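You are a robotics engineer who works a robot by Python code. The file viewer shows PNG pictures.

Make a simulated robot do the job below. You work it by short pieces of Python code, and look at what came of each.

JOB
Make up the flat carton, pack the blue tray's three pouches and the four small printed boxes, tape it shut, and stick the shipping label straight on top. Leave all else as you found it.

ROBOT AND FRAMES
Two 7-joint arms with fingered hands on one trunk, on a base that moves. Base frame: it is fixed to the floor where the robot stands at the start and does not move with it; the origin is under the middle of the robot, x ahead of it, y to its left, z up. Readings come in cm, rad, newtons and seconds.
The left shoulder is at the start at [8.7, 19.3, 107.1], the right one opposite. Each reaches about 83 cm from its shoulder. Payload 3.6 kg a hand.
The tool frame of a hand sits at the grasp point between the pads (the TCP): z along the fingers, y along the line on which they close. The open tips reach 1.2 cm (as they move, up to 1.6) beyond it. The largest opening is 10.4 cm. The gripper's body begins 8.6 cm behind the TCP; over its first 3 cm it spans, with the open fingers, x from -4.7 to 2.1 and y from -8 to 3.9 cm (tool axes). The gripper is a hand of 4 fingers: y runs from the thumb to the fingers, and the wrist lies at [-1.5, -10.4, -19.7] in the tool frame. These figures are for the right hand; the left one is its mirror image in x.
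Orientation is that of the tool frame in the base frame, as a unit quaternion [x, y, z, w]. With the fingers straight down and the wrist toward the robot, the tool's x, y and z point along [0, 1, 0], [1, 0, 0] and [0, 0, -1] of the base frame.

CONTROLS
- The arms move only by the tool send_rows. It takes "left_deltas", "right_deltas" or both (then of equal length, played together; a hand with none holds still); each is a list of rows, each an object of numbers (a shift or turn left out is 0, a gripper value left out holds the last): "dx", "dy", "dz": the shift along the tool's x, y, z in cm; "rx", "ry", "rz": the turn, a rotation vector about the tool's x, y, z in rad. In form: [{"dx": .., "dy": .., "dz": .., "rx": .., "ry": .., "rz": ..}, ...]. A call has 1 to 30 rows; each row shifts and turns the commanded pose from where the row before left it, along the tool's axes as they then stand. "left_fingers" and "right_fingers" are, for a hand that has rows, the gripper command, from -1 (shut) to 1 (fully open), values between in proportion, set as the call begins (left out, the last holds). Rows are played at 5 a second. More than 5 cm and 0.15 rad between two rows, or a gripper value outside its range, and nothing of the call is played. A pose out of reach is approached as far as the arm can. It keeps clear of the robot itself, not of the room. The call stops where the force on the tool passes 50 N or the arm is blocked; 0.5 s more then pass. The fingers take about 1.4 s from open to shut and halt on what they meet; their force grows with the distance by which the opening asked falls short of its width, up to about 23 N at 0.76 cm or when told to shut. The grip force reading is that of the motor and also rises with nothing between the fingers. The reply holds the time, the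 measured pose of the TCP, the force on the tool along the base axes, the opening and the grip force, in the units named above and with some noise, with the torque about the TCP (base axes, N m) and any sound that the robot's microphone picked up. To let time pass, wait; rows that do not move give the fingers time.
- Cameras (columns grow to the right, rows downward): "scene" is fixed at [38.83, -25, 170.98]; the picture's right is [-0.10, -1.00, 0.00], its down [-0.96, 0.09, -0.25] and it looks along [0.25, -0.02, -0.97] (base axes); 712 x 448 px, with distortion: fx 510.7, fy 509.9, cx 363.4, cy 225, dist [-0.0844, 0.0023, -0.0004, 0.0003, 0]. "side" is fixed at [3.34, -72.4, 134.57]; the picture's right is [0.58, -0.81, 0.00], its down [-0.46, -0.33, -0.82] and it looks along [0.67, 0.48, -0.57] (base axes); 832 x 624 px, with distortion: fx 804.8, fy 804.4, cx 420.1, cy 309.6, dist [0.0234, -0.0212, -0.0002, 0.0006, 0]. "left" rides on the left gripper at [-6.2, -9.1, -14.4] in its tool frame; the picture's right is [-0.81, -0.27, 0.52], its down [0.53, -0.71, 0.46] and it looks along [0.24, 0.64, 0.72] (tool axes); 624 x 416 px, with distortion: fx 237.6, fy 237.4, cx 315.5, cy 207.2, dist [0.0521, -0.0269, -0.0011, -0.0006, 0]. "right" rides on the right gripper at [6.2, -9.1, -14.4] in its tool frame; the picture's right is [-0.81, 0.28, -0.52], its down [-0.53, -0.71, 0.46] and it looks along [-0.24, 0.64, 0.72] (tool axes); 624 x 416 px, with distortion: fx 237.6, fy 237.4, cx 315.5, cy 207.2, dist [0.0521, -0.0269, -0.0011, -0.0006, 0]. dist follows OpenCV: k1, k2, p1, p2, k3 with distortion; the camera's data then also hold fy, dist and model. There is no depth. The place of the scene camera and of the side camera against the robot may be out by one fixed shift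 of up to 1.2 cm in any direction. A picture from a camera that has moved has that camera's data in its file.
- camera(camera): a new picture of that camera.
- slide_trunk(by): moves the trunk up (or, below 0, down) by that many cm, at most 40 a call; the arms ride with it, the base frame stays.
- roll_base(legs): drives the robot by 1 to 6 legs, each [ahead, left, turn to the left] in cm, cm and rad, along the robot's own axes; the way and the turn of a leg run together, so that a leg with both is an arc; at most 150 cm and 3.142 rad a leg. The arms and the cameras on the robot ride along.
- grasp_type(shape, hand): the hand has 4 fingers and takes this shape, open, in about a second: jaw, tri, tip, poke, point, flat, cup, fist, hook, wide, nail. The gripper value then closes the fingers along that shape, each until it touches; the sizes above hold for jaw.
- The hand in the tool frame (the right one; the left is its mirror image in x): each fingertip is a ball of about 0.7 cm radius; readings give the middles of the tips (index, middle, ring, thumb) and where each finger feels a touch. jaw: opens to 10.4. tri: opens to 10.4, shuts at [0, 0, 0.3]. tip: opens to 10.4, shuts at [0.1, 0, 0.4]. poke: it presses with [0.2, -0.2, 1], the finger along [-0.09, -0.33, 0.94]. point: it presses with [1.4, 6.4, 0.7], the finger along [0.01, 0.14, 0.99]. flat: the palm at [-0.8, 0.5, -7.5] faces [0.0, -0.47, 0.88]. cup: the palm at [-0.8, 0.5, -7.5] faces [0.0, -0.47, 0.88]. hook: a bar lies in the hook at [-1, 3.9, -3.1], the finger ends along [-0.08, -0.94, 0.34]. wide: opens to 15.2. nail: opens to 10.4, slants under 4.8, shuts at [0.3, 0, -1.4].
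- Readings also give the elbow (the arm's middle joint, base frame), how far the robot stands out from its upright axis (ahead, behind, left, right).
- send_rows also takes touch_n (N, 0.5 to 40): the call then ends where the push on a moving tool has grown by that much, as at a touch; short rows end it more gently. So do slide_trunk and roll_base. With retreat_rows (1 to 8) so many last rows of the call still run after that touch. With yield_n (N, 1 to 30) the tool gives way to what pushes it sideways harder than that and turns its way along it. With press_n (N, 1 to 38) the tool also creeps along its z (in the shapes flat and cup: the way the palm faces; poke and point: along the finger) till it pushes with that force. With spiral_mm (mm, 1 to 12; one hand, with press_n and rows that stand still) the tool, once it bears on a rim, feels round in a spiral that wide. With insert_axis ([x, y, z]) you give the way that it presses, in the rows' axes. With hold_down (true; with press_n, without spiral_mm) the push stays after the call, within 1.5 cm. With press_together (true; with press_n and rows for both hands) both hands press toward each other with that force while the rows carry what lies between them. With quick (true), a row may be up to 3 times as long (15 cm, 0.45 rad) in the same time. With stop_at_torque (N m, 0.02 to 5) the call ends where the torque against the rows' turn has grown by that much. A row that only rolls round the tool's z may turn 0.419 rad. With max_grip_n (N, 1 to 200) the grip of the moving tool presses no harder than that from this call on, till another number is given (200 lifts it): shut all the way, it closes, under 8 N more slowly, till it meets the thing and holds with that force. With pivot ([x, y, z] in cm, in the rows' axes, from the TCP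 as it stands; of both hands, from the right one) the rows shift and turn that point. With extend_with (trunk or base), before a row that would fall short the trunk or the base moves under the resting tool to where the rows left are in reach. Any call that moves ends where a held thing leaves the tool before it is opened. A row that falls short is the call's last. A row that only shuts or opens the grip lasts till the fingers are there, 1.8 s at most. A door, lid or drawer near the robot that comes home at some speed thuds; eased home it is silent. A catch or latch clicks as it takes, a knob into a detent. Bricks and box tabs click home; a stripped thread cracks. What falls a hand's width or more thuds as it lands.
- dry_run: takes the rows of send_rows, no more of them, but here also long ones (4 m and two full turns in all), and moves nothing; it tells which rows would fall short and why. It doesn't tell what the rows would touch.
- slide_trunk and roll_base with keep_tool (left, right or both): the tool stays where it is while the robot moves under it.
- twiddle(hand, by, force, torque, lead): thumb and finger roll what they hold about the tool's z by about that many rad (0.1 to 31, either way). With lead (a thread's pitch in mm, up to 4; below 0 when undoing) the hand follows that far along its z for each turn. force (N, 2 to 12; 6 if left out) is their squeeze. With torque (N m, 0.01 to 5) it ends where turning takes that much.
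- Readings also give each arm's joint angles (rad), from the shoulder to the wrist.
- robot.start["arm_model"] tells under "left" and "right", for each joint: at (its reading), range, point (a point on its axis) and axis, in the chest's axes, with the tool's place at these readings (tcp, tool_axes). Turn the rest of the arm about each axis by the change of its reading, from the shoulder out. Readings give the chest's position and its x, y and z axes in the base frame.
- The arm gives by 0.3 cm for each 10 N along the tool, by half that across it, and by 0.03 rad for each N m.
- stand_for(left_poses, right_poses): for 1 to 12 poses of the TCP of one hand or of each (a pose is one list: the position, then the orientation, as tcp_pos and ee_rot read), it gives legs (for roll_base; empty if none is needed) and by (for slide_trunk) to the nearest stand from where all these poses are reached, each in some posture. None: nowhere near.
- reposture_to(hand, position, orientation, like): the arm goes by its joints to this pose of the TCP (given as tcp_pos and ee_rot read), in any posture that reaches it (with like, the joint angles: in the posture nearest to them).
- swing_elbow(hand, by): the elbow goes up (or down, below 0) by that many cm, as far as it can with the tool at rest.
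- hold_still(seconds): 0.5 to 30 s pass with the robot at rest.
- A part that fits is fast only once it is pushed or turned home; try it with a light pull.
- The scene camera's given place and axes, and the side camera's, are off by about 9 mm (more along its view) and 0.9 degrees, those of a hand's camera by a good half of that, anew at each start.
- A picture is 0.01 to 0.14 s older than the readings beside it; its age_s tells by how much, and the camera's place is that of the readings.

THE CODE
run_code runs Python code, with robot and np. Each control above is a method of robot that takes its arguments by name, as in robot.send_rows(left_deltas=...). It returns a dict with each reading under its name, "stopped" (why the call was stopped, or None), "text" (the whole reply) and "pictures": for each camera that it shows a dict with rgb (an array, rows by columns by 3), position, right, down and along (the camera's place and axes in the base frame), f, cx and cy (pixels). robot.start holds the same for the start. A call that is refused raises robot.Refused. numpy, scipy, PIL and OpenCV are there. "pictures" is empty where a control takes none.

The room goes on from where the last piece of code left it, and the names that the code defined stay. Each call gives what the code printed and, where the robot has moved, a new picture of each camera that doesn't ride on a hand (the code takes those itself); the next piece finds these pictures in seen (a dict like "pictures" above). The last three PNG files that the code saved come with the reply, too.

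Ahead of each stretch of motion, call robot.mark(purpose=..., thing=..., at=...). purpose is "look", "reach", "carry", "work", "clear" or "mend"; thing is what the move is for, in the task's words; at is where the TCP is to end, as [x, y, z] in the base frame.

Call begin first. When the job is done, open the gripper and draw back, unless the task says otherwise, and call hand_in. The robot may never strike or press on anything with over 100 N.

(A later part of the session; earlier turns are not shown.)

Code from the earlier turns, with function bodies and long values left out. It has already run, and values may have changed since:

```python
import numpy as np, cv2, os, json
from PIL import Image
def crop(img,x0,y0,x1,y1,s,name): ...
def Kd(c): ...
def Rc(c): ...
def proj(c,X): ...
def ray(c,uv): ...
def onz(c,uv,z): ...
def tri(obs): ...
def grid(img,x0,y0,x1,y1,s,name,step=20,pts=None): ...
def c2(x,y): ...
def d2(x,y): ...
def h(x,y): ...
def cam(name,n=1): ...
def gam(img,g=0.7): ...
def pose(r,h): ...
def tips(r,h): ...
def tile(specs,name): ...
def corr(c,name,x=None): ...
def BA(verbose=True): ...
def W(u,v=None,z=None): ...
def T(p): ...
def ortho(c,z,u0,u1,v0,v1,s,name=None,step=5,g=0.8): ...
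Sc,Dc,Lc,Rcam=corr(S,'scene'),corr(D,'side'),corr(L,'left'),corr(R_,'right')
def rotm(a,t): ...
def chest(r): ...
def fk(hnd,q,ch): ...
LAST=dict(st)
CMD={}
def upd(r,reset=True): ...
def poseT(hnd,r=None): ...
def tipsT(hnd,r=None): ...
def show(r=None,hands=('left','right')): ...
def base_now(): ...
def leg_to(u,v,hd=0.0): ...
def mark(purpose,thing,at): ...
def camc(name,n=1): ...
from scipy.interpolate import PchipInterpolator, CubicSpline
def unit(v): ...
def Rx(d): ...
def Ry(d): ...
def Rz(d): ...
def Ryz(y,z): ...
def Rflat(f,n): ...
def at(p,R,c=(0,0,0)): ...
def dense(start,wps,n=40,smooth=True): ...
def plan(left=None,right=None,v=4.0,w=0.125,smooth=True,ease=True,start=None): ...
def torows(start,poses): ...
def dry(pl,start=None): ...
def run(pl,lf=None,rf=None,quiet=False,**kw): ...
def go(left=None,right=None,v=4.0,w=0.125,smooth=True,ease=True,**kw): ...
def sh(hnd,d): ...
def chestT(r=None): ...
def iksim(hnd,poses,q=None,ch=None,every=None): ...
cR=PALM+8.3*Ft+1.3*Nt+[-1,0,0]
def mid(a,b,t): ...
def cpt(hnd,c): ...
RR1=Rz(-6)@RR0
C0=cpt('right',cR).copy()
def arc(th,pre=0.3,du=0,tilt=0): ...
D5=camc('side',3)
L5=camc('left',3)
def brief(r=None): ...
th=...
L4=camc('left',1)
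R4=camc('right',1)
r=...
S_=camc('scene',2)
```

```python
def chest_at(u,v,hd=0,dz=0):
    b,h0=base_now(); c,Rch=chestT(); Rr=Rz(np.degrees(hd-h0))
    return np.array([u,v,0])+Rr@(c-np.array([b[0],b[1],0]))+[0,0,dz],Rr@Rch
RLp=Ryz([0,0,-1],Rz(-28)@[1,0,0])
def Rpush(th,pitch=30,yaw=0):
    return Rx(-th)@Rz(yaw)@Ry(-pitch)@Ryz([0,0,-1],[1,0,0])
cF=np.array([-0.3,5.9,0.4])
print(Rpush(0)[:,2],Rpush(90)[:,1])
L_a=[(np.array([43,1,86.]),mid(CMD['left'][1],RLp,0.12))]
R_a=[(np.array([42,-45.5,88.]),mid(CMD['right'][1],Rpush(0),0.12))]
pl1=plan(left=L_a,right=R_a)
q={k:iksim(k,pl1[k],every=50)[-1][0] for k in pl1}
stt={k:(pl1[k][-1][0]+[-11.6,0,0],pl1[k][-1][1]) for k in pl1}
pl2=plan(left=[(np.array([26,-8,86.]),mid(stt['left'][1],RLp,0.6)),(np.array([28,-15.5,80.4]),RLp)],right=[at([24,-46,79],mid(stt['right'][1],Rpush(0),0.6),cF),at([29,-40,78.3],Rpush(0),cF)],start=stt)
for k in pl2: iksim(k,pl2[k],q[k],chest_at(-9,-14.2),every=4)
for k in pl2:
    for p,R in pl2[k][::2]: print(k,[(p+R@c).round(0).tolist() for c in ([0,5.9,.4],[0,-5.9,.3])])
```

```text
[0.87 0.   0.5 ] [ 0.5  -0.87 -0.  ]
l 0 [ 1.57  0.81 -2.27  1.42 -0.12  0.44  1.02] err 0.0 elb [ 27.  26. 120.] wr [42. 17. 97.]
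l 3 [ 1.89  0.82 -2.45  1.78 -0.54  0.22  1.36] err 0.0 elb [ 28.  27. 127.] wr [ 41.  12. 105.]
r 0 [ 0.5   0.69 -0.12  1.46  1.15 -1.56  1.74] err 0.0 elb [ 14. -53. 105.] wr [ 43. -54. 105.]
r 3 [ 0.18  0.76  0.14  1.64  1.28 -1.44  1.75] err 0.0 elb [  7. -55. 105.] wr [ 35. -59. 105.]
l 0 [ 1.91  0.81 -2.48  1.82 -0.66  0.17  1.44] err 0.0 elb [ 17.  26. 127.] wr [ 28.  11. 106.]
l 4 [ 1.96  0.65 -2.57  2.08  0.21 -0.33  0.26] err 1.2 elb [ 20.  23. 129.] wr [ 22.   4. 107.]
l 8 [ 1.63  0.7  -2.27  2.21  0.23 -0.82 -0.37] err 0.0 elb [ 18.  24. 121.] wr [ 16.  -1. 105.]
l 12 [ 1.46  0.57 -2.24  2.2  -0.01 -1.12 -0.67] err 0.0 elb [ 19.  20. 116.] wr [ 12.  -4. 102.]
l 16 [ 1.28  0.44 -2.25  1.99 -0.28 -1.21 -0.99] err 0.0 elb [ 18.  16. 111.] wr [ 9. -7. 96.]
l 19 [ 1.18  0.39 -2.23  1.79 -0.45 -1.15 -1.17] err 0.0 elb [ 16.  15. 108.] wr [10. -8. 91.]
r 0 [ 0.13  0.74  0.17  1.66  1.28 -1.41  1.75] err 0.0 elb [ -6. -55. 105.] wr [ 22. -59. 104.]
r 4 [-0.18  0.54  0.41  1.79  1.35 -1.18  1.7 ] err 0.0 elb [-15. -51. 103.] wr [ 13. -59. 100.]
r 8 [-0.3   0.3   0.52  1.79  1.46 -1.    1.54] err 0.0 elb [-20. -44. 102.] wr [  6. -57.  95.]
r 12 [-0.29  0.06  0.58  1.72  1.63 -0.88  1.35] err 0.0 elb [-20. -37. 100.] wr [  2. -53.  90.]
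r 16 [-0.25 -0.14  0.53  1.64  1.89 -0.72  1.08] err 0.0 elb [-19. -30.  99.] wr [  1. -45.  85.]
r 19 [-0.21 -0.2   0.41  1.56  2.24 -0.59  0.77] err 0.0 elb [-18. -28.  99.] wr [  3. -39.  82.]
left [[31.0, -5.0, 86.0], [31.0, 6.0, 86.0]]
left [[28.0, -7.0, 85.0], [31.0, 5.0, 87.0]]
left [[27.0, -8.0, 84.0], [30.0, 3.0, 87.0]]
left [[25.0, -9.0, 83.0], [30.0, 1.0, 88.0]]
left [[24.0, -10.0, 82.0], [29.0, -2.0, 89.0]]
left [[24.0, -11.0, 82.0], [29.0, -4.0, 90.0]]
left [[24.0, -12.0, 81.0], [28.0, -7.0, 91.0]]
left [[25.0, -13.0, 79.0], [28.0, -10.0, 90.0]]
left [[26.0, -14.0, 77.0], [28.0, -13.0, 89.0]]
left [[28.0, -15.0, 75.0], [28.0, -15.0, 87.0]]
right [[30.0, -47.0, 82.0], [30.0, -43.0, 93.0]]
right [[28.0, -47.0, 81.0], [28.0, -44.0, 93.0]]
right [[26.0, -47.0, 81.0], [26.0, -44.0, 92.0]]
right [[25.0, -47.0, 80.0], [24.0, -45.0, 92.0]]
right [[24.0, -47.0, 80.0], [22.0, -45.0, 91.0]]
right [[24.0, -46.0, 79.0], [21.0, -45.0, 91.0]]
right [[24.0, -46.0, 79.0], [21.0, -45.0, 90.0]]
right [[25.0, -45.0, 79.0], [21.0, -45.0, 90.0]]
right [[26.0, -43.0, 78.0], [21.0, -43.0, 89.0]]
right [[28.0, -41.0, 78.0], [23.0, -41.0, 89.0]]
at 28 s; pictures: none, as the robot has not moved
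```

```python
RP0=Rpush(0,30,20)
mark('clear','flat carton',[42,1,86])
r=go(left=[(np.array([42,1,86.]),mid(CMD['left'][1],RLp,0.12))],right=[(np.array([42,-47.5,90.]),mid(CMD['right'][1],RP0,0.15))],quiet=True)
mark('reach','flat carton',[28,-15.5,80.4])
r=upd(robot.roll_base(legs=[leg_to(-9,-14.2)]))
upd(robot.grasp_type(shape='jaw',hand='left')); r=upd(robot.grasp_type(shape='jaw',hand='right')); show(); print(base_now())
pl2=plan(left=[(np.array([25.5,-9,84.5]),mid(CMD['left'][1],RLp,0.6)),(np.array([28,-15.5,80.4]),RLp)],right=[at([25,-46,80],mid(CMD['right'][1],RP0,0.6),cF),at([28.5,-41.5,78.3],RP0,cF)])
dry(pl2)
for k in pl2:
    print(k,[(p+R@[0,5.9,.4]).round(0).tolist() for p,R in pl2[k][::2]])
```

```text
t 33.4 stopped: None
L p [30.5   0.86 85.98] y [-0.03 -1.    0.01] z [ 0.2  -0.02 -0.98] F [ 0.5  0.1 -0.1] M [0.01 0.   0.  ] gap 10.35 0.1 elb [ 17.  26. 128.] q [ 1.96  0.78 -2.56  1.82 -0.22  0.17  1.08]
R p [ 30.15 -47.8   89.89] y [-0.02 -0.35 -0.94] z [ 0.26  0.9  -0.34] F [ 0.2 -1.   0. ] M [ 0.02  0.02 -0.02] gap 9.87 0.0 elb [ -4. -56. 106.] q [ 0.18  0.79  0.2   1.6   1.35 -1.5   1.69]
(array([ -9.3 , -14.28]), np.float64(0.004588974175501026))
left hand would fall short: row 11, 12, 13, 14, 15, 16, 17, 18, 19 (row 11: joint 5 at its end (1 is at the shoulder); short by 0.8 cm and 0.105 rad; another posture of the arm reaches the last pose; with extend_with the robot looks for a place from which the rows are in reach)
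left [[30.0, -6.0, 85.0], [28.0, -7.0, 85.0], [26.0, -9.0, 84.0], [25.0, -10.0, 82.0], [24.0, -11.0, 81.0], [23.0, -12.0, 80.0], [24.0, -13.0, 79.0], [25.0, -14.0, 78.0], [26.0, -15.0, 76.0], [28.0, -16.0, 75.0]]
right [[30.0, -49.0, 84.0], [28.0, -49.0, 83.0], [27.0, -48.0, 82.0], [26.0, -48.0, 81.0], [25.0, -47.0, 81.0], [25.0, -46.0, 80.0], [25.0, -46.0, 80.0], [26.0, -45.0, 79.0], [27.0, -43.0, 79.0], [28.0, -42.0, 78.0]]
at 33 s; pictures: scene, side
```

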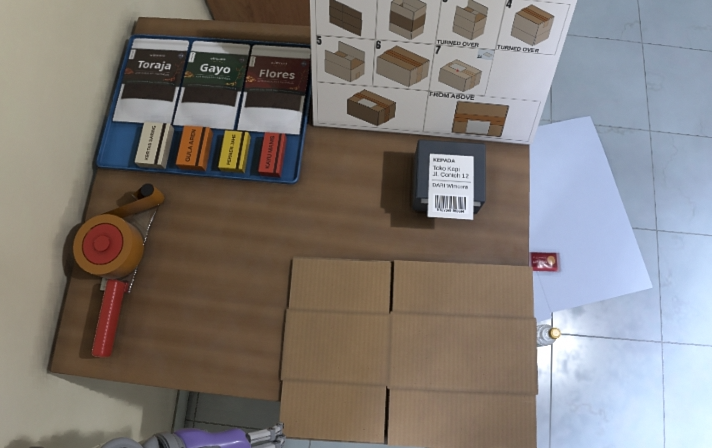

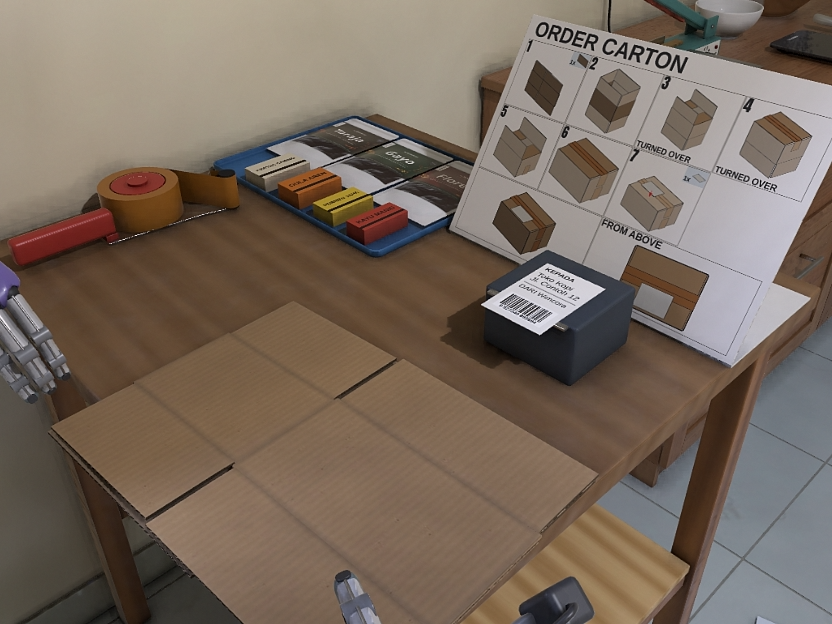

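```python
S6=camc('scene',5); D6=camc('side',5)
ortho(S6,80.8,26,70,-55,10,14,'b.png');
def jpath(hnd,qs,target,n=12,ch=None):
    ch=ch or chestT(); qs=np.array(qs,float); K=len(qs)-1
    s=np.linspace(0,K,n*K+1); Q=PchipInterpolator(np.arange(K+1),qs)(s) if K>1 else qs[0]+s[:,None]*(qs[1]-qs[0])
    F=[fk(hnd,q,ch)[:2] for q in Q]; e0=CMD[hnd][0]-F[0][0]; e1=target[0]-F[-1][0]
    out=[(p+e0*(1-t/K)+e1*t/K,R) for (p,R),t in zip(F[1:],s[1:])]; out[-1]=target; return out
def ik(hnd,pose_,q0,ch=None):
    o=iksim(hnd,[pose_]*4,q0,ch)[-1]; return o
qL=np.array(LAST['left_joint angles']); tgL=(np.array([27,-15,80.4]),RLp)
o=ik('left',tgL,[1.18,0.39,-2.2,1.79,-0.45,-1.15,-1.17]); print(o)
om=ik('left',(np.array([25,-7,85.]),mid(CMD['left'][1],RLp,0.5)),(qL+o[0])/2); print(om)
jp=jpath('left',[qL,om[0],o[0]],tgL,n=8)
print([(p+R@[0,5.9,.4]).round(0).tolist() for p,R in jp])
plL=plan(left=jp); print(len(plL['left'])); dry(plL);
```

```text
(array([ 1.14,  0.41, -2.22,  1.81, -0.48, -1.16, -1.19]), np.float64(3.505461052361879e-11), array([ 15.58,  15.52, 107.68]), array([ 8.89, -7.06, 90.84]))
(array([ 1.52,  0.66, -2.23,  2.22,  0.13, -0.95, -0.45]), np.float64(1.217376964396523e-08), array([ 18.12,  22.56, 118.12]), array([ 13.58,  -2.07, 103.59]))
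[[30.0, -8.0, 86.0], [29.0, -10.0, 85.0], [29.0, -11.0, 85.0], [28.0, -12.0, 84.0], [27.0, -12.0, 84.0], [26.0, -11.0, 83.0], [24.0, -11.0, 82.0], [23.0, -11.0, 81.0], [22.0, -11.0, 80.0], [21.0, -11.0, 79.0], [21.0, -11.0, 77.0], [22.0, -11.0, 76.0], [23.0, -12.0, 76.0], [24.0, -13.0, 75.0], [26.0, -14.0, 75.0], [27.0, -15.0, 74.0]]
21
every row is in reach
at 33 s; pictures: scene, side, b.png
```

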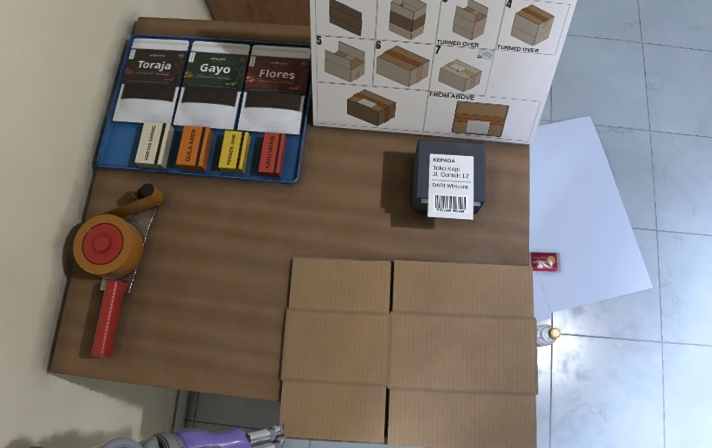

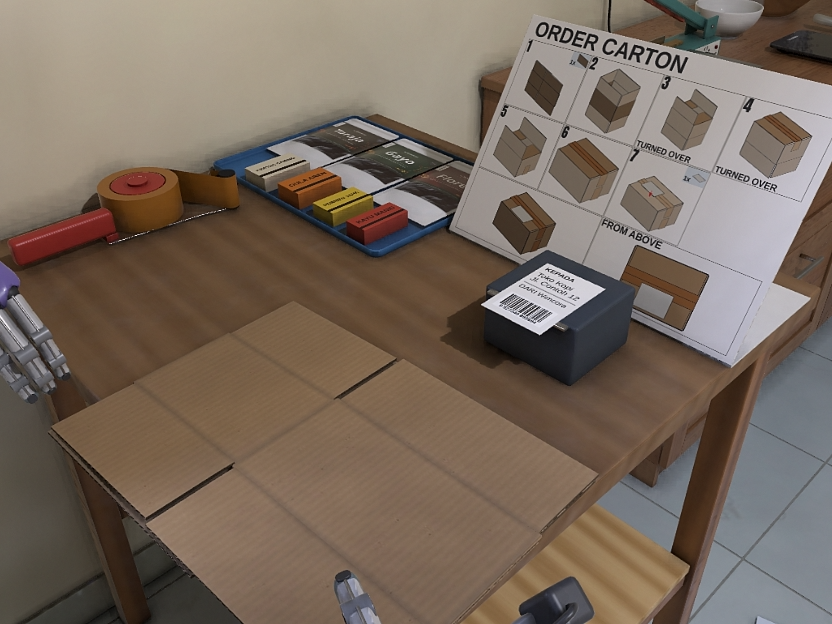

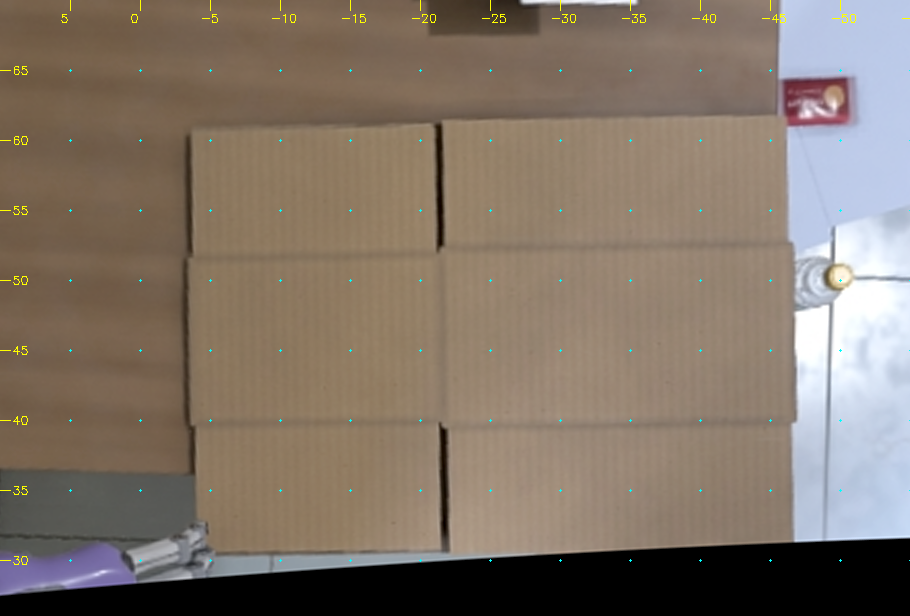

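```python
def gv(gap): return float(np.clip(gap/5.2-1,-1,1))
def pad(pl):
    n=max(len(v) for v in pl.values())
    return {k:list(v)+[v[-1]]*(n-len(v)) for k,v in pl.items()}
def both(left=None,right=None,**kw):
    pl={}
    if left is not None: pl.update(plan(left=left,**kw))
    if right is not None: pl.update(plan(right=right,**kw))
    return pad(pl)
mark('reach','flat carton',[33.3,-18.7,80.4])
pl=both(left=jp,right=[at([25,-46,80],mid(CMD['right'][1],RP0,0.6),cF),at([28,-42,78.3],RP0,cF),at([33.0,-40,78.5],RP0,cF)])
r=run(pl,lf=gv(3.6))
print(tipsT('left'),tipsT('right'))
def hands(name='a.png',n=1,g=0.75):
    global Lq,Rq
    Lq=camc('left',n);Rq=camc('right',n); Image.fromarray(np.hstack([gam(Lq['rgb'],g),gam(Rq['rgb'],g)])).save(name)
hands()
```

```text
t 38.1 stopped: None
L p [ 26.91 -14.87  80.48] y [-0. -0. -1.] z [ 0.89 -0.47 -0.  ] F [-0.9 -0.8  0.1] M [ 0.01  0.03 -0.03] gap 3.65 0.1 elb [ 20.  11. 111.] q [ 1.33  0.24 -2.49  1.81 -0.37 -1.27 -0.93]
R p [ 29.93 -41.4   83.44] y [ 0.47  0.17 -0.86] z [0.81 0.29 0.5 ] F [ 0.  -0.1  0.2] M [-0.    0.02  0.04] gap 10.28 0.1 elb [-14. -38.  98.] q [-0.1   0.12  0.31  1.41  2.15 -0.76  1.02]
  > left joints allow a turn about the tool's z of: [2.443, -2.793]
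  > right joints allow a turn about the tool's z of: [1.222, -0.175]
[[ 27.51 -14.56  78.06]
 [ 26.79 -16.03  77.98]
 [ 25.67 -17.2   77.99]
 [ 27.21 -14.95  83.05]] [[ 33.1  -40.87  78.79]
 [ 32.68 -39.25  78.56]
 [ 31.8  -37.8   78.23]
 [ 27.29 -42.26  88.62]]
at 38 s; pictures: scene, side, a.png
```

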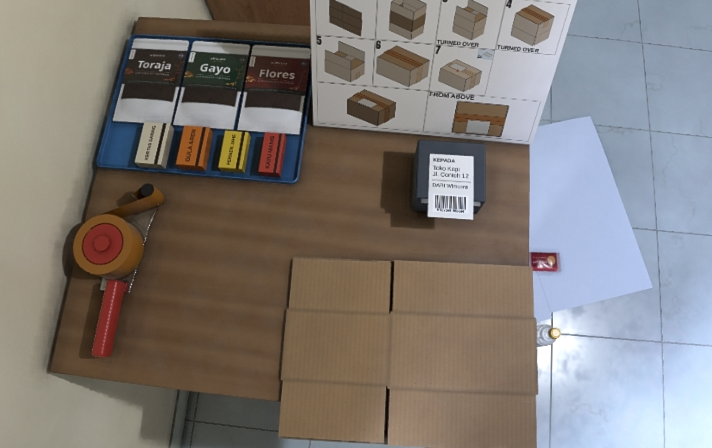

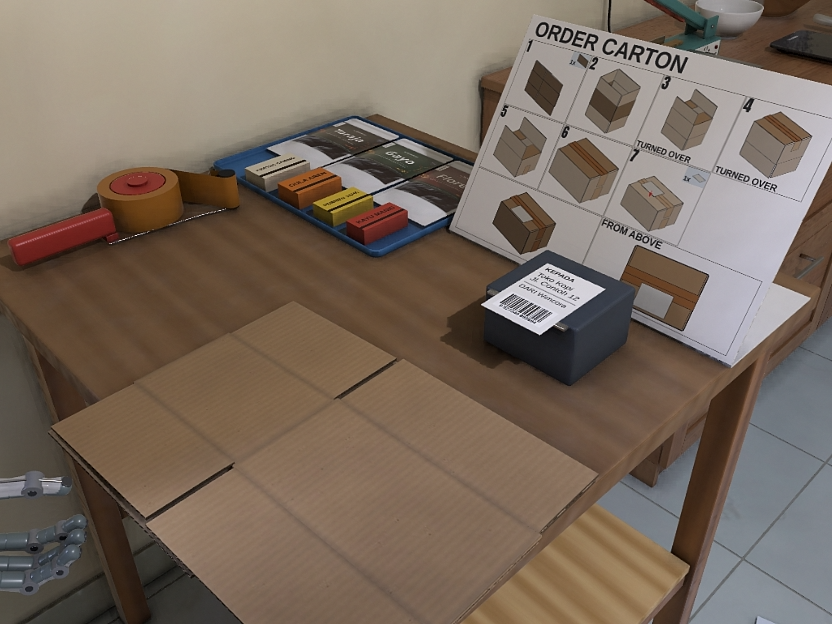

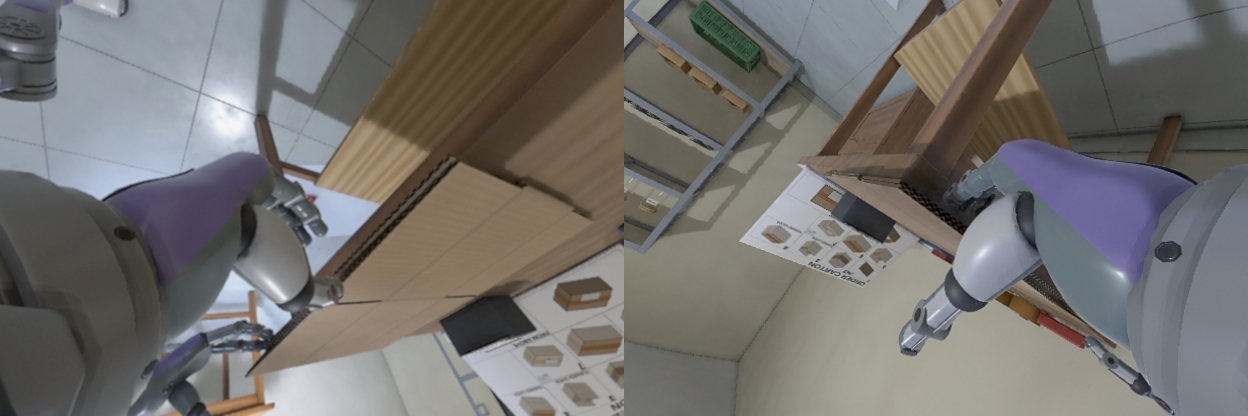

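```python
def view(c,pt,fov=50,size=520,g=0.75,pts=None):
    a=unit(W(pt)-c['position']); up=np.array([0,0,1.]) if abs(a[2])<0.9 else W([1,0,0])
    rgt=unit(np.cross(a,up)); dn=np.cross(a,rgt); f=size/2/np.tan(np.radians(fov/2))
    x,y=np.meshgrid(np.arange(size)-size/2+.5,np.arange(size)-size/2+.5); d=(x[...,None]*rgt+y[...,None]*dn+f*a).reshape(-1,3)
    uv=proj(c,c['position']+d); Y=d@Rc(c).T; uv[(Y[:,2]<1e-3)|(np.hypot(Y[:,0],Y[:,1])>1.75*Y[:,2])]=-10
    uv=uv.reshape(size,size,2).astype(np.float32); im=gam(cv2.remap(c['rgb'],uv[...,0],uv[...,1],cv2.INTER_CUBIC),g).copy()
    vc=dict(position=c['position'],right=rgt,down=dn,along=a,f=f,fy=f,cx=size/2-.5,cy=size/2-.5,dist=np.zeros(5),rgb=im)
    if pts is not None:
        for p in proj(vc,W(np.array(pts,float))): cv2.circle(im,(int(round(p[0])),int(round(p[1]))),3,(0,255,0),1)
    return vc
def look(cams,pt,fov=60,size=480,name='a.png',n=1,pts=None,g=0.75):
    global VW,CM
    fovs=fov if isinstance(fov,(list,tuple)) else [fov]*len(cams)
    CM=[camc(c,n) if isinstance(c,str) else c for c in cams]
    VW=[view(c,pt,f,size,g,pts) for c,f in zip(CM,fovs)]; Image.fromarray(np.hstack([v['rgb'] for v in VW])).save(name)
r=go(left=[(np.array([33.3,-19.0,80.4]),RLp)],lf=gv(2.2),v=2.5,quiet=True)
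def flapR(phi,v=-40,r=6.6):
    a=np.radians(phi); return at([40-r*np.cos(a)-0.9*np.sin(a),v,80.4+r*np.sin(a)-0.9*np.cos(a)],RP0,cF)
mark('work','flat carton',flapR(38)[0])
r=run(both(left=[CMD['left']],right=[flapR(0),flapR(20),flapR(38)],v=0.9),lf=gv(1.4))
print(tipsT('left'),tipsT('right'))
look(['left','right','side'],[33,-27,82],[70,70,28])
```

```text
t 41.5 stopped: stopped in row 8 (left hand): the held thing left the tool; the commanded pose is now the measured one
L p [ 33.35 -18.86  80.71] y [ 0.   -0.01 -1.  ] z [ 0.88 -0.47  0.  ] F [-1.   0.7  3.7] M [ 0.02 -0.03 -0.02] gap 1.47 0.1 elb [ 18.  11. 109.] q [ 1.24  0.27 -2.19  1.63 -0.33 -1.04 -1.16]
R p [ 30.66 -41.36  87.38] y [ 0.47  0.16 -0.87] z [0.82 0.29 0.5 ] F [ 0.2  0.  -1.7] M [-0.05  0.02 -0.01] gap 10.36 0.0 elb [-16. -41.  99.] q [-0.17  0.21  0.23  1.6   2.17 -0.6   1.13]
  > left_touch: [-, -, -, [0.02, -1.23, 0.38]]
  > right_touch: [[0.61, 5.32, 0.66], [-1.2, 5.52, 0.62], -, -]
  > left joints allow a turn about the tool's z of: [1.92, -0.698]
  > right joints allow a turn about the tool's z of: [1.571, -0.349]
  > stopped in row 8 (left hand): the held thing left the tool; the commanded pose is now the measured one
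[[ 33.95 -18.51  79.29]
 [ 33.15 -20.11  79.37]
 [ 32.04 -21.27  79.25]
 [ 33.75 -19.02  82.58]] [[ 33.77 -40.86  82.47]
 [ 33.33 -39.29  82.41]
 [ 32.53 -37.82  82.31]
 [ 28.06 -42.19  92.58]]
at 42 s; pictures: scene, side, a.png
```

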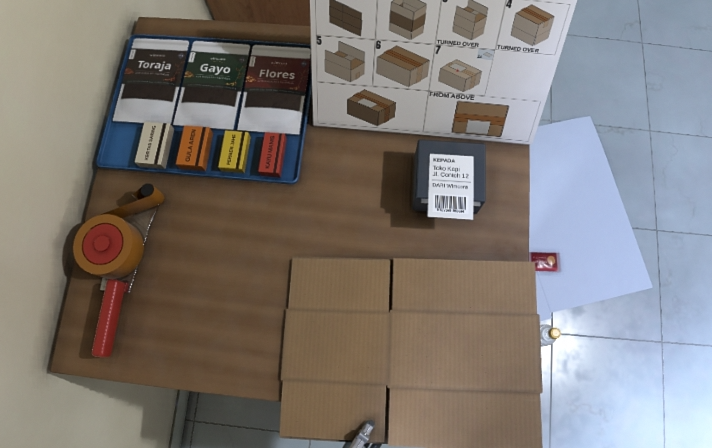

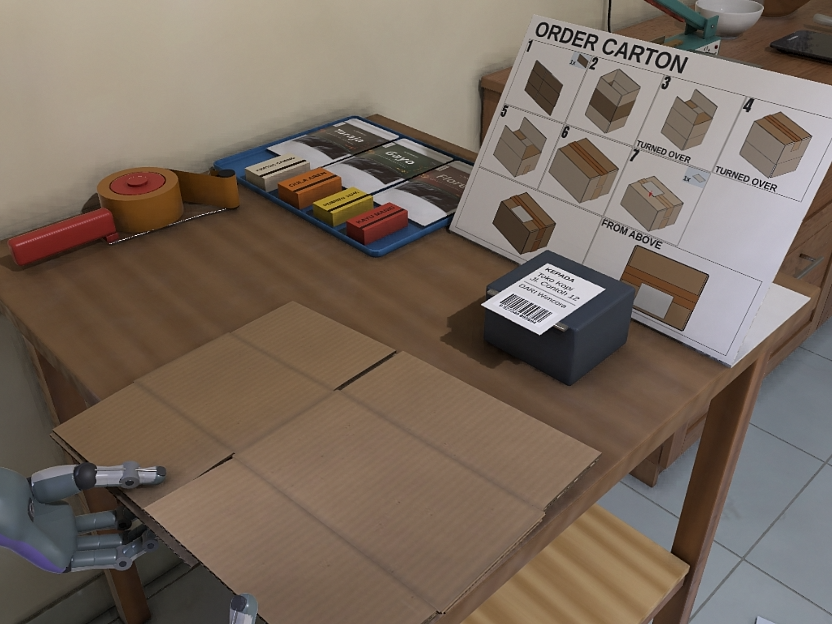

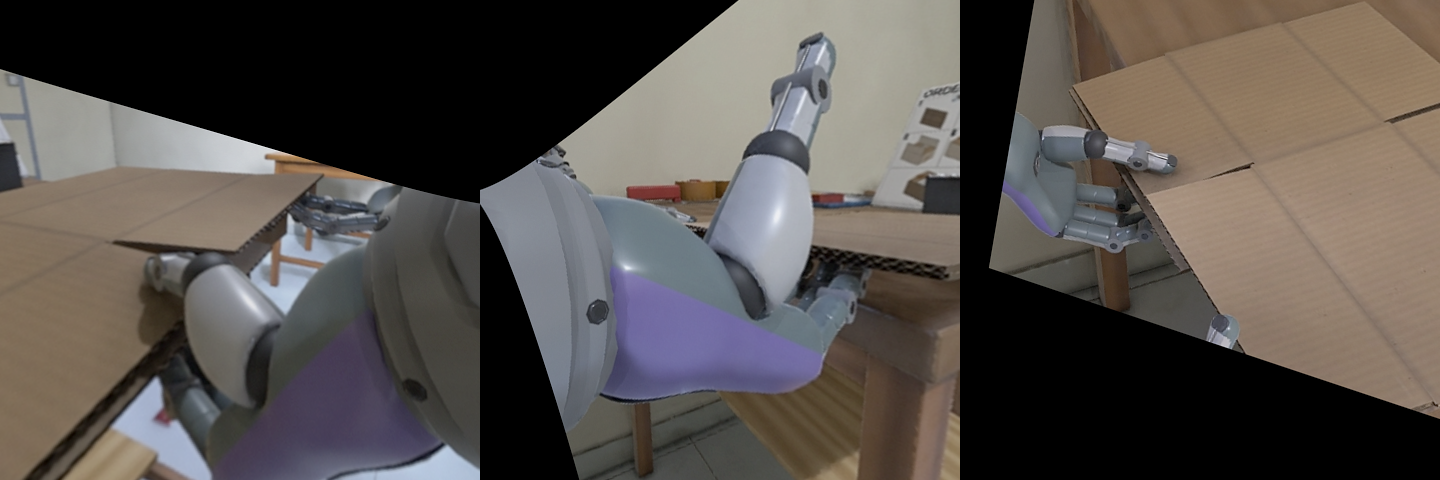

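```python
r=run(both(left=[(np.array([33.35,-19.0,80.1]),RLp)],right=[at([34.6,-40,85.8],RP0,cF)],v=0.8))
print(tipsT('left'),tipsT('right'))
look(['left','scene','side'],[35,-27,82],[70,30,32])
```

```text
off left [ 0.22 -0.07  0.29] 0.013
t 43.2 stopped: None
L p [ 33.57 -19.07  80.39] y [ 0.01 -0.   -1.  ] z [ 0.89 -0.46  0.01] F [-0.9  1.7 17. ] M [-0.09 -0.07  0.  ] gap 1.41 0.1 elb [ 18.  11. 109.] q [ 1.23  0.27 -2.19  1.61 -0.33 -1.04 -1.16]
R p [ 31.37 -41.44  90.59] y [ 0.46  0.17 -0.87] z [0.82 0.3  0.49] F [ 0.5  0.3 -8.3] M [-0.17  0.24  0.07] gap 9.66 0.1 elb [-17. -43. 100.] q [-0.2   0.31  0.18  1.72  2.17 -0.49  1.24]
  > left_touch: [-, -, -, [0.02, -1.72, 0.56]]
  > right_touch: [[0.52, 5.26, 0.59], [-1.22, 5.62, 0.63], [-2.75, 5.65, 0.33], -]
  > left joints allow a turn about the tool's z of: [1.92, -0.698]
  > right joints allow a turn about the tool's z of: [1.92, -0.349]
[[ 34.18 -18.71  78.97]
 [ 33.39 -20.31  79.04]
 [ 32.28 -21.48  78.92]
 [ 33.98 -19.27  82.58]] [[ 34.47 -40.91  85.67]
 [ 34.03 -39.13  85.54]
 [ 33.19 -37.76  85.29]
 [ 28.79 -42.3   95.8 ]]
at 43 s; pictures: scene, side, a.png
```

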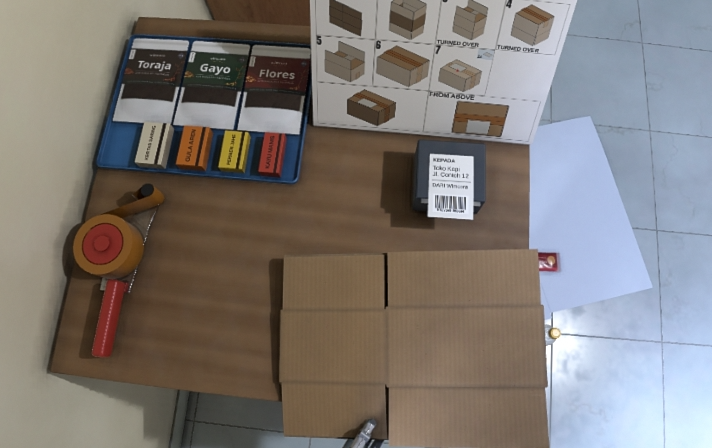

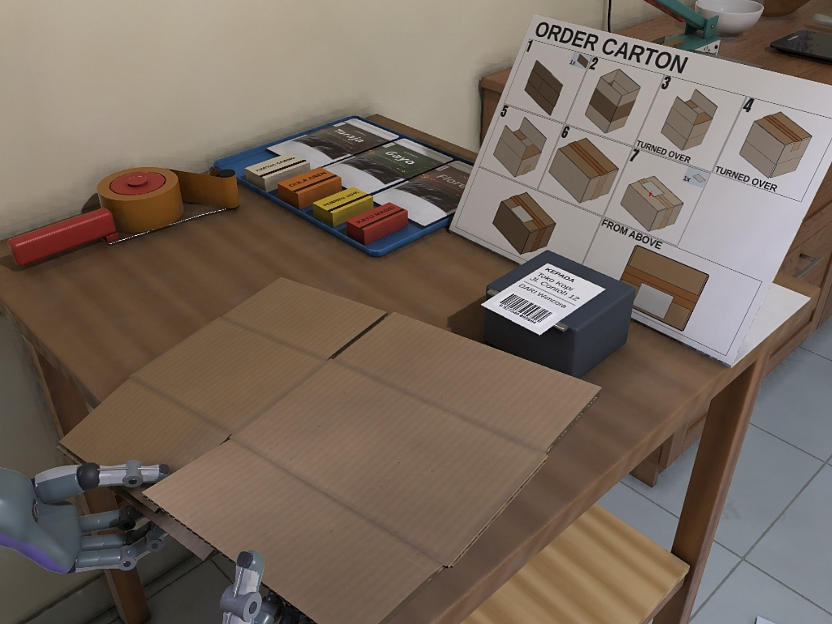

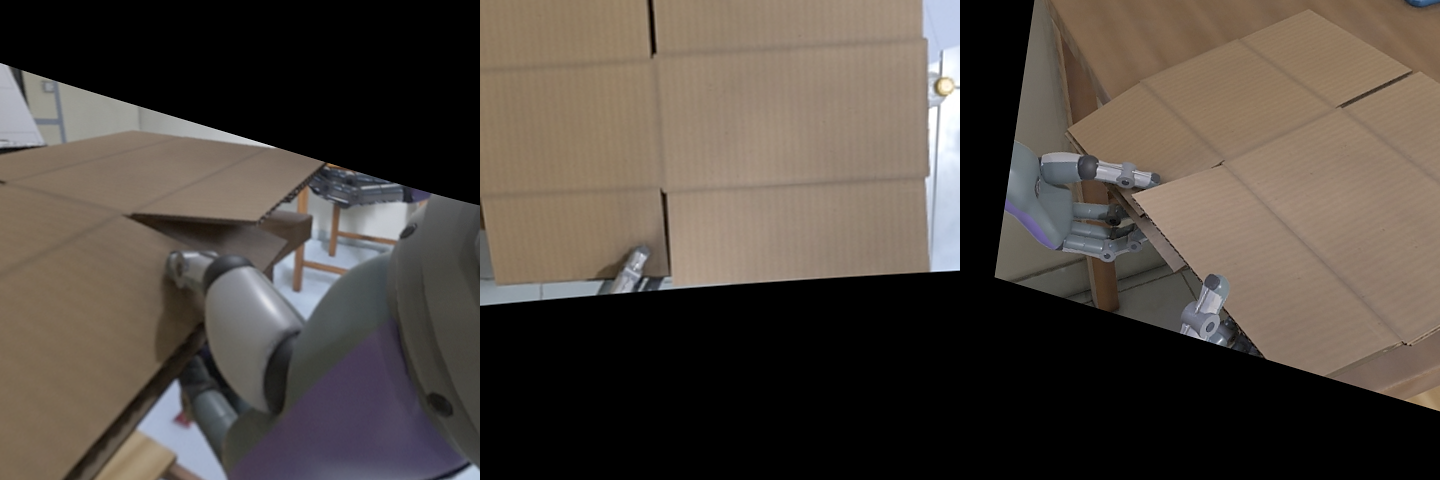

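```python
S7=camc('scene',3);D7=camc('side',3);L7=camc('left',3)
tile([(gam(D7['rgb'],0.7),40,340,260,580,3.5,20,None),(gam(L7['rgb'],0.6),200,200,460,416,3,20,None)],'a.png')
pp={'far slot outer':[(S7,(387,253)),(D7,(390,312))],'far slot inner':[(S7,(386.5,307)),(D7,(331,358))],'near slot inner':[(S7,(386.5,386)),(D7,(229,438))],
'left fold near':[(S7,(280.5,383)),(D7,(130,376))],'left fold far':[(S7,(281,309)),(D7,(223,317))],'far left':[(S7,(284,257)),(D7,(271,284))],'far right':[(S7,(538,250)),(D7,(600.5,387))],
'right fold far':[(S7,(543,305)),(D7,(548,453))],'right fold near':[(S7,(548,387)),(D7,(447,567))],'near left':[(S7,(284,437)),(D7,(59,441))],'toplong nl':[(S7,(390,445)),(D7,(142,492))]}
for k,o in pp.items():
    X_,e=tri(o); print(k,T(X_),e)
```

```text
far slot outer [ 61.19 -20.13  86.63] [0.11 0.11]
far slot inner [ 52.48 -20.64  85.69] [0.02 0.02]
near slot inner [ 39.89 -21.36  84.13] [0.03 0.03]
left fold near [39.21 -3.92 81.73] [0.14 0.14]
left fold far [51.39 -2.9  82.49] [0.12 0.12]
far left [59.64 -2.17 82.94] [0.67 0.67]
far right [ 62.64 -44.4   89.73] [0.03 0.03]
right fold far [ 53.97 -45.4   88.75] [0.07 0.07]
right fold near [ 41.27 -46.41  87.47] [0.02 0.02]
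near left [30.43 -5.01 79.38] [0.22 0.22]
toplong nl [ 30.96 -22.37  84.95] [0.06 0.06]
at 44 s; pictures: a.png
```

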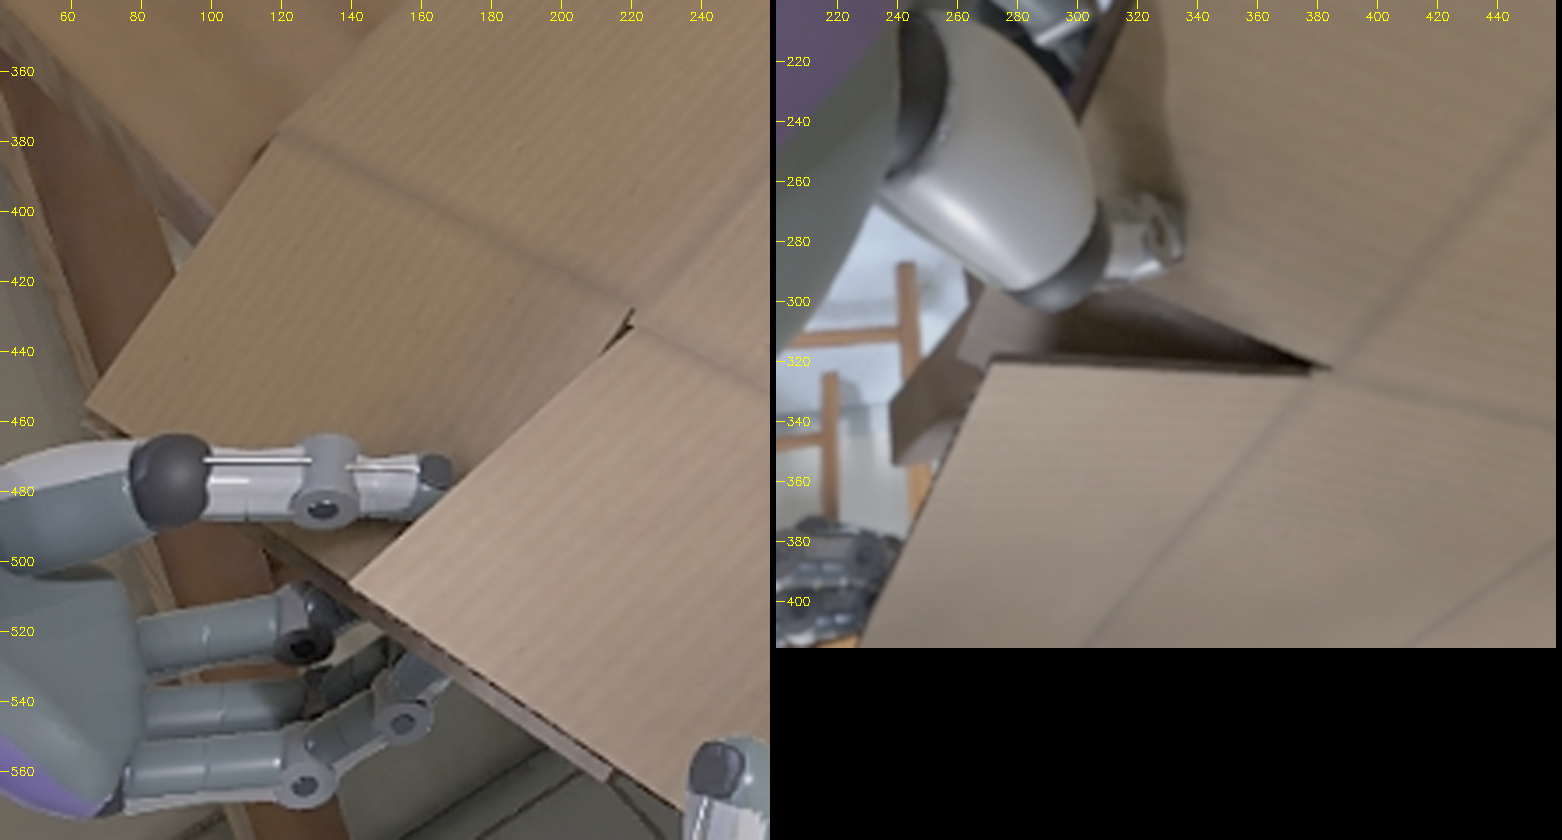

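```python
B0=Ryz([0,0,-1],[1,0,0])
def Rfl(phi,yaw,roll=0): return Rx(-roll)@Ry(phi)@Rz(yaw)@B0
cM=np.array([-1.1,5.9,0.4])
wp=[at([34.3,-36,85.0],Rfl(-8,20,4),cM),at([34.3,-32.5,84.6],Rfl(3,20,6),cM),at([34.2,-25.4,84.3],Rfl(6,20,6),cM)]
pl=plan(right=wp,v=2.0); iksim('right',pl['right'],every=4); dry(pl)
mark('reach','flat carton',wp[-1][0])
r=run(pl); show(r,('left',))
print(tipsT('left'),tipsT('right'))
look(['left','scene','side'],[35,-27,82],[70,30,32])
```

```text
r 0 [-0.22  0.37  0.11  1.78  2.11 -0.37  1.33] err 0.0 elb [-17. -45. 101.] wr [ 10. -47.  91.]
r 4 [ 0.4   1.13 -0.99  2.1   2.79  0.65  1.27] err 0.0 elb [ -2. -61. 113.] wr [ 14. -40. 100.]
r 8 [ 1.55  0.87 -2.24  2.16  2.86  1.    1.75] err 5.7 elb [ 14. -56. 120.] wr [ 17. -32. 103.]
r 10 [ 1.66  0.72 -2.36  2.16  2.86  1.08  1.88] err 7.9 elb [ 18. -52. 121.] wr [ 17. -30. 103.]
every row is in reach
  off right [-0.25 -0.03  0.25] 0.007
t 47.4 stopped: None
R p [ 34.57 -25.98  90.51] y [-0.1  -0.1  -0.99] z [ 0.94  0.33 -0.13] F [0.2 0.5 0. ] M [-0.    0.01  0.01] gap 10.28 0.1 elb [-11. -33.  97.] q [-0.   -0.02 -0.11  2.15  0.1  -1.11  2.84]
  > left_touch: [-, -, [2.81, 0.71, -0.11], [0.05, -0.63, 0.3]]
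  > right joints allow a turn about the tool's z of: [0.698, -0.349]
t 47.4 stopped: None
L p [ 33.6  -18.94  80.28] y [ 0.01  0.   -1.  ] z [ 0.89 -0.46  0.  ] F [ 1.1  2.4 10.1] M [-0.01 -0.03  0.06] gap 1.19 0.1 elb [ 18.  11. 109.] q [ 1.24  0.27 -2.19  1.61 -0.32 -1.04 -1.17]
  > left_touch: [-, -, [2.81, 0.71, -0.11], [0.05, -0.63, 0.3]]
  > right joints allow a turn about the tool's z of: [0.698, -0.349]
[[ 34.21 -18.58  78.86]
 [ 33.42 -20.18  78.93]
 [ 32.4  -21.38  78.91]
 [ 33.77 -19.01  81.52]] [[ 34.65 -27.06  85.16]
 [ 34.01 -25.41  84.55]
 [ 33.07 -23.94  84.41]
 [ 35.32 -25.22  96.29]]
at 48 s; pictures: scene, side, a.png
```

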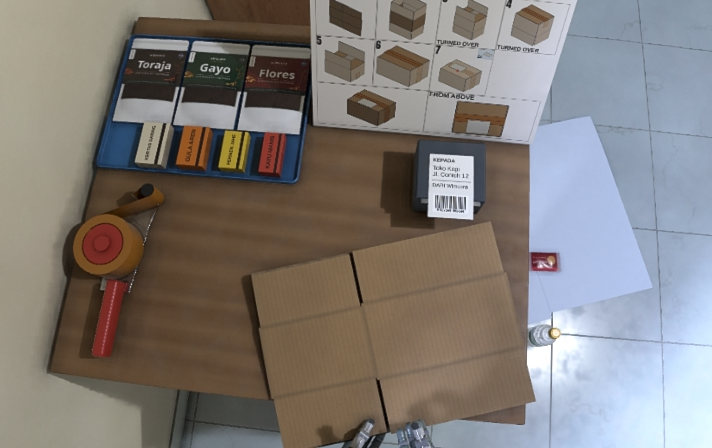

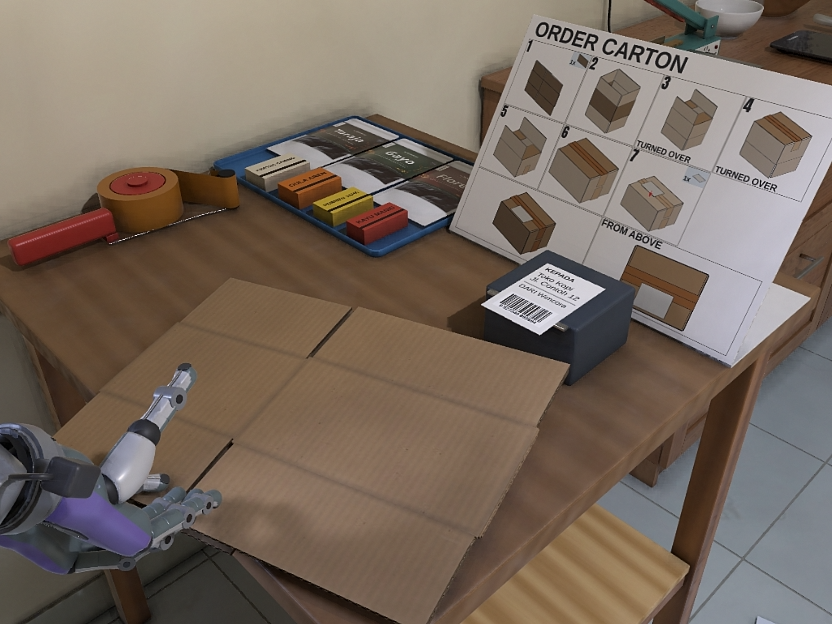

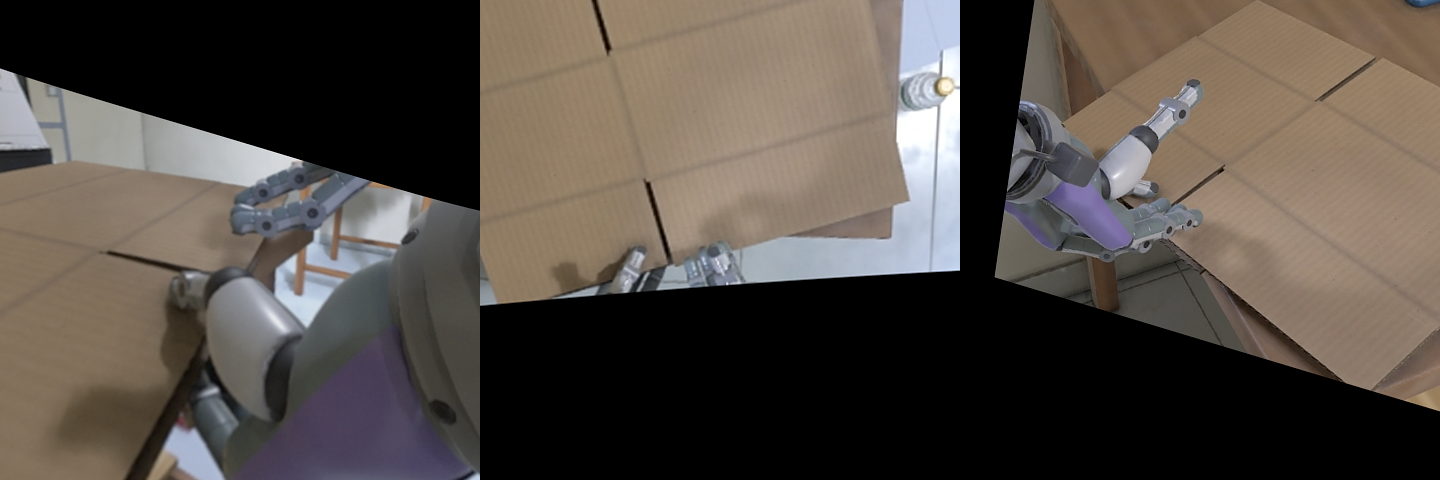

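```python
S8=camc('scene',3);D8=camc('side',3)
tile([(gam(Dc['rgb'],0.6),170,430,260,520,5,10,None),(gam(D5['rgb'],0.6),130,450,220,540,5,10,None),(gam(D6['rgb'],0.6),110,480,200,570,5,10,None)],'a.png')
tile([(gam(D5['rgb'],0.6),65,400,125,460,8,10,None),(gam(D6['rgb'],0.6),40,415,100,475,8,10,None),(gam(D6['rgb'],0.6),520,500,580,560,8,10,None)],'b.png')
```

```text
at 48 s; pictures: a.png, b.png
```

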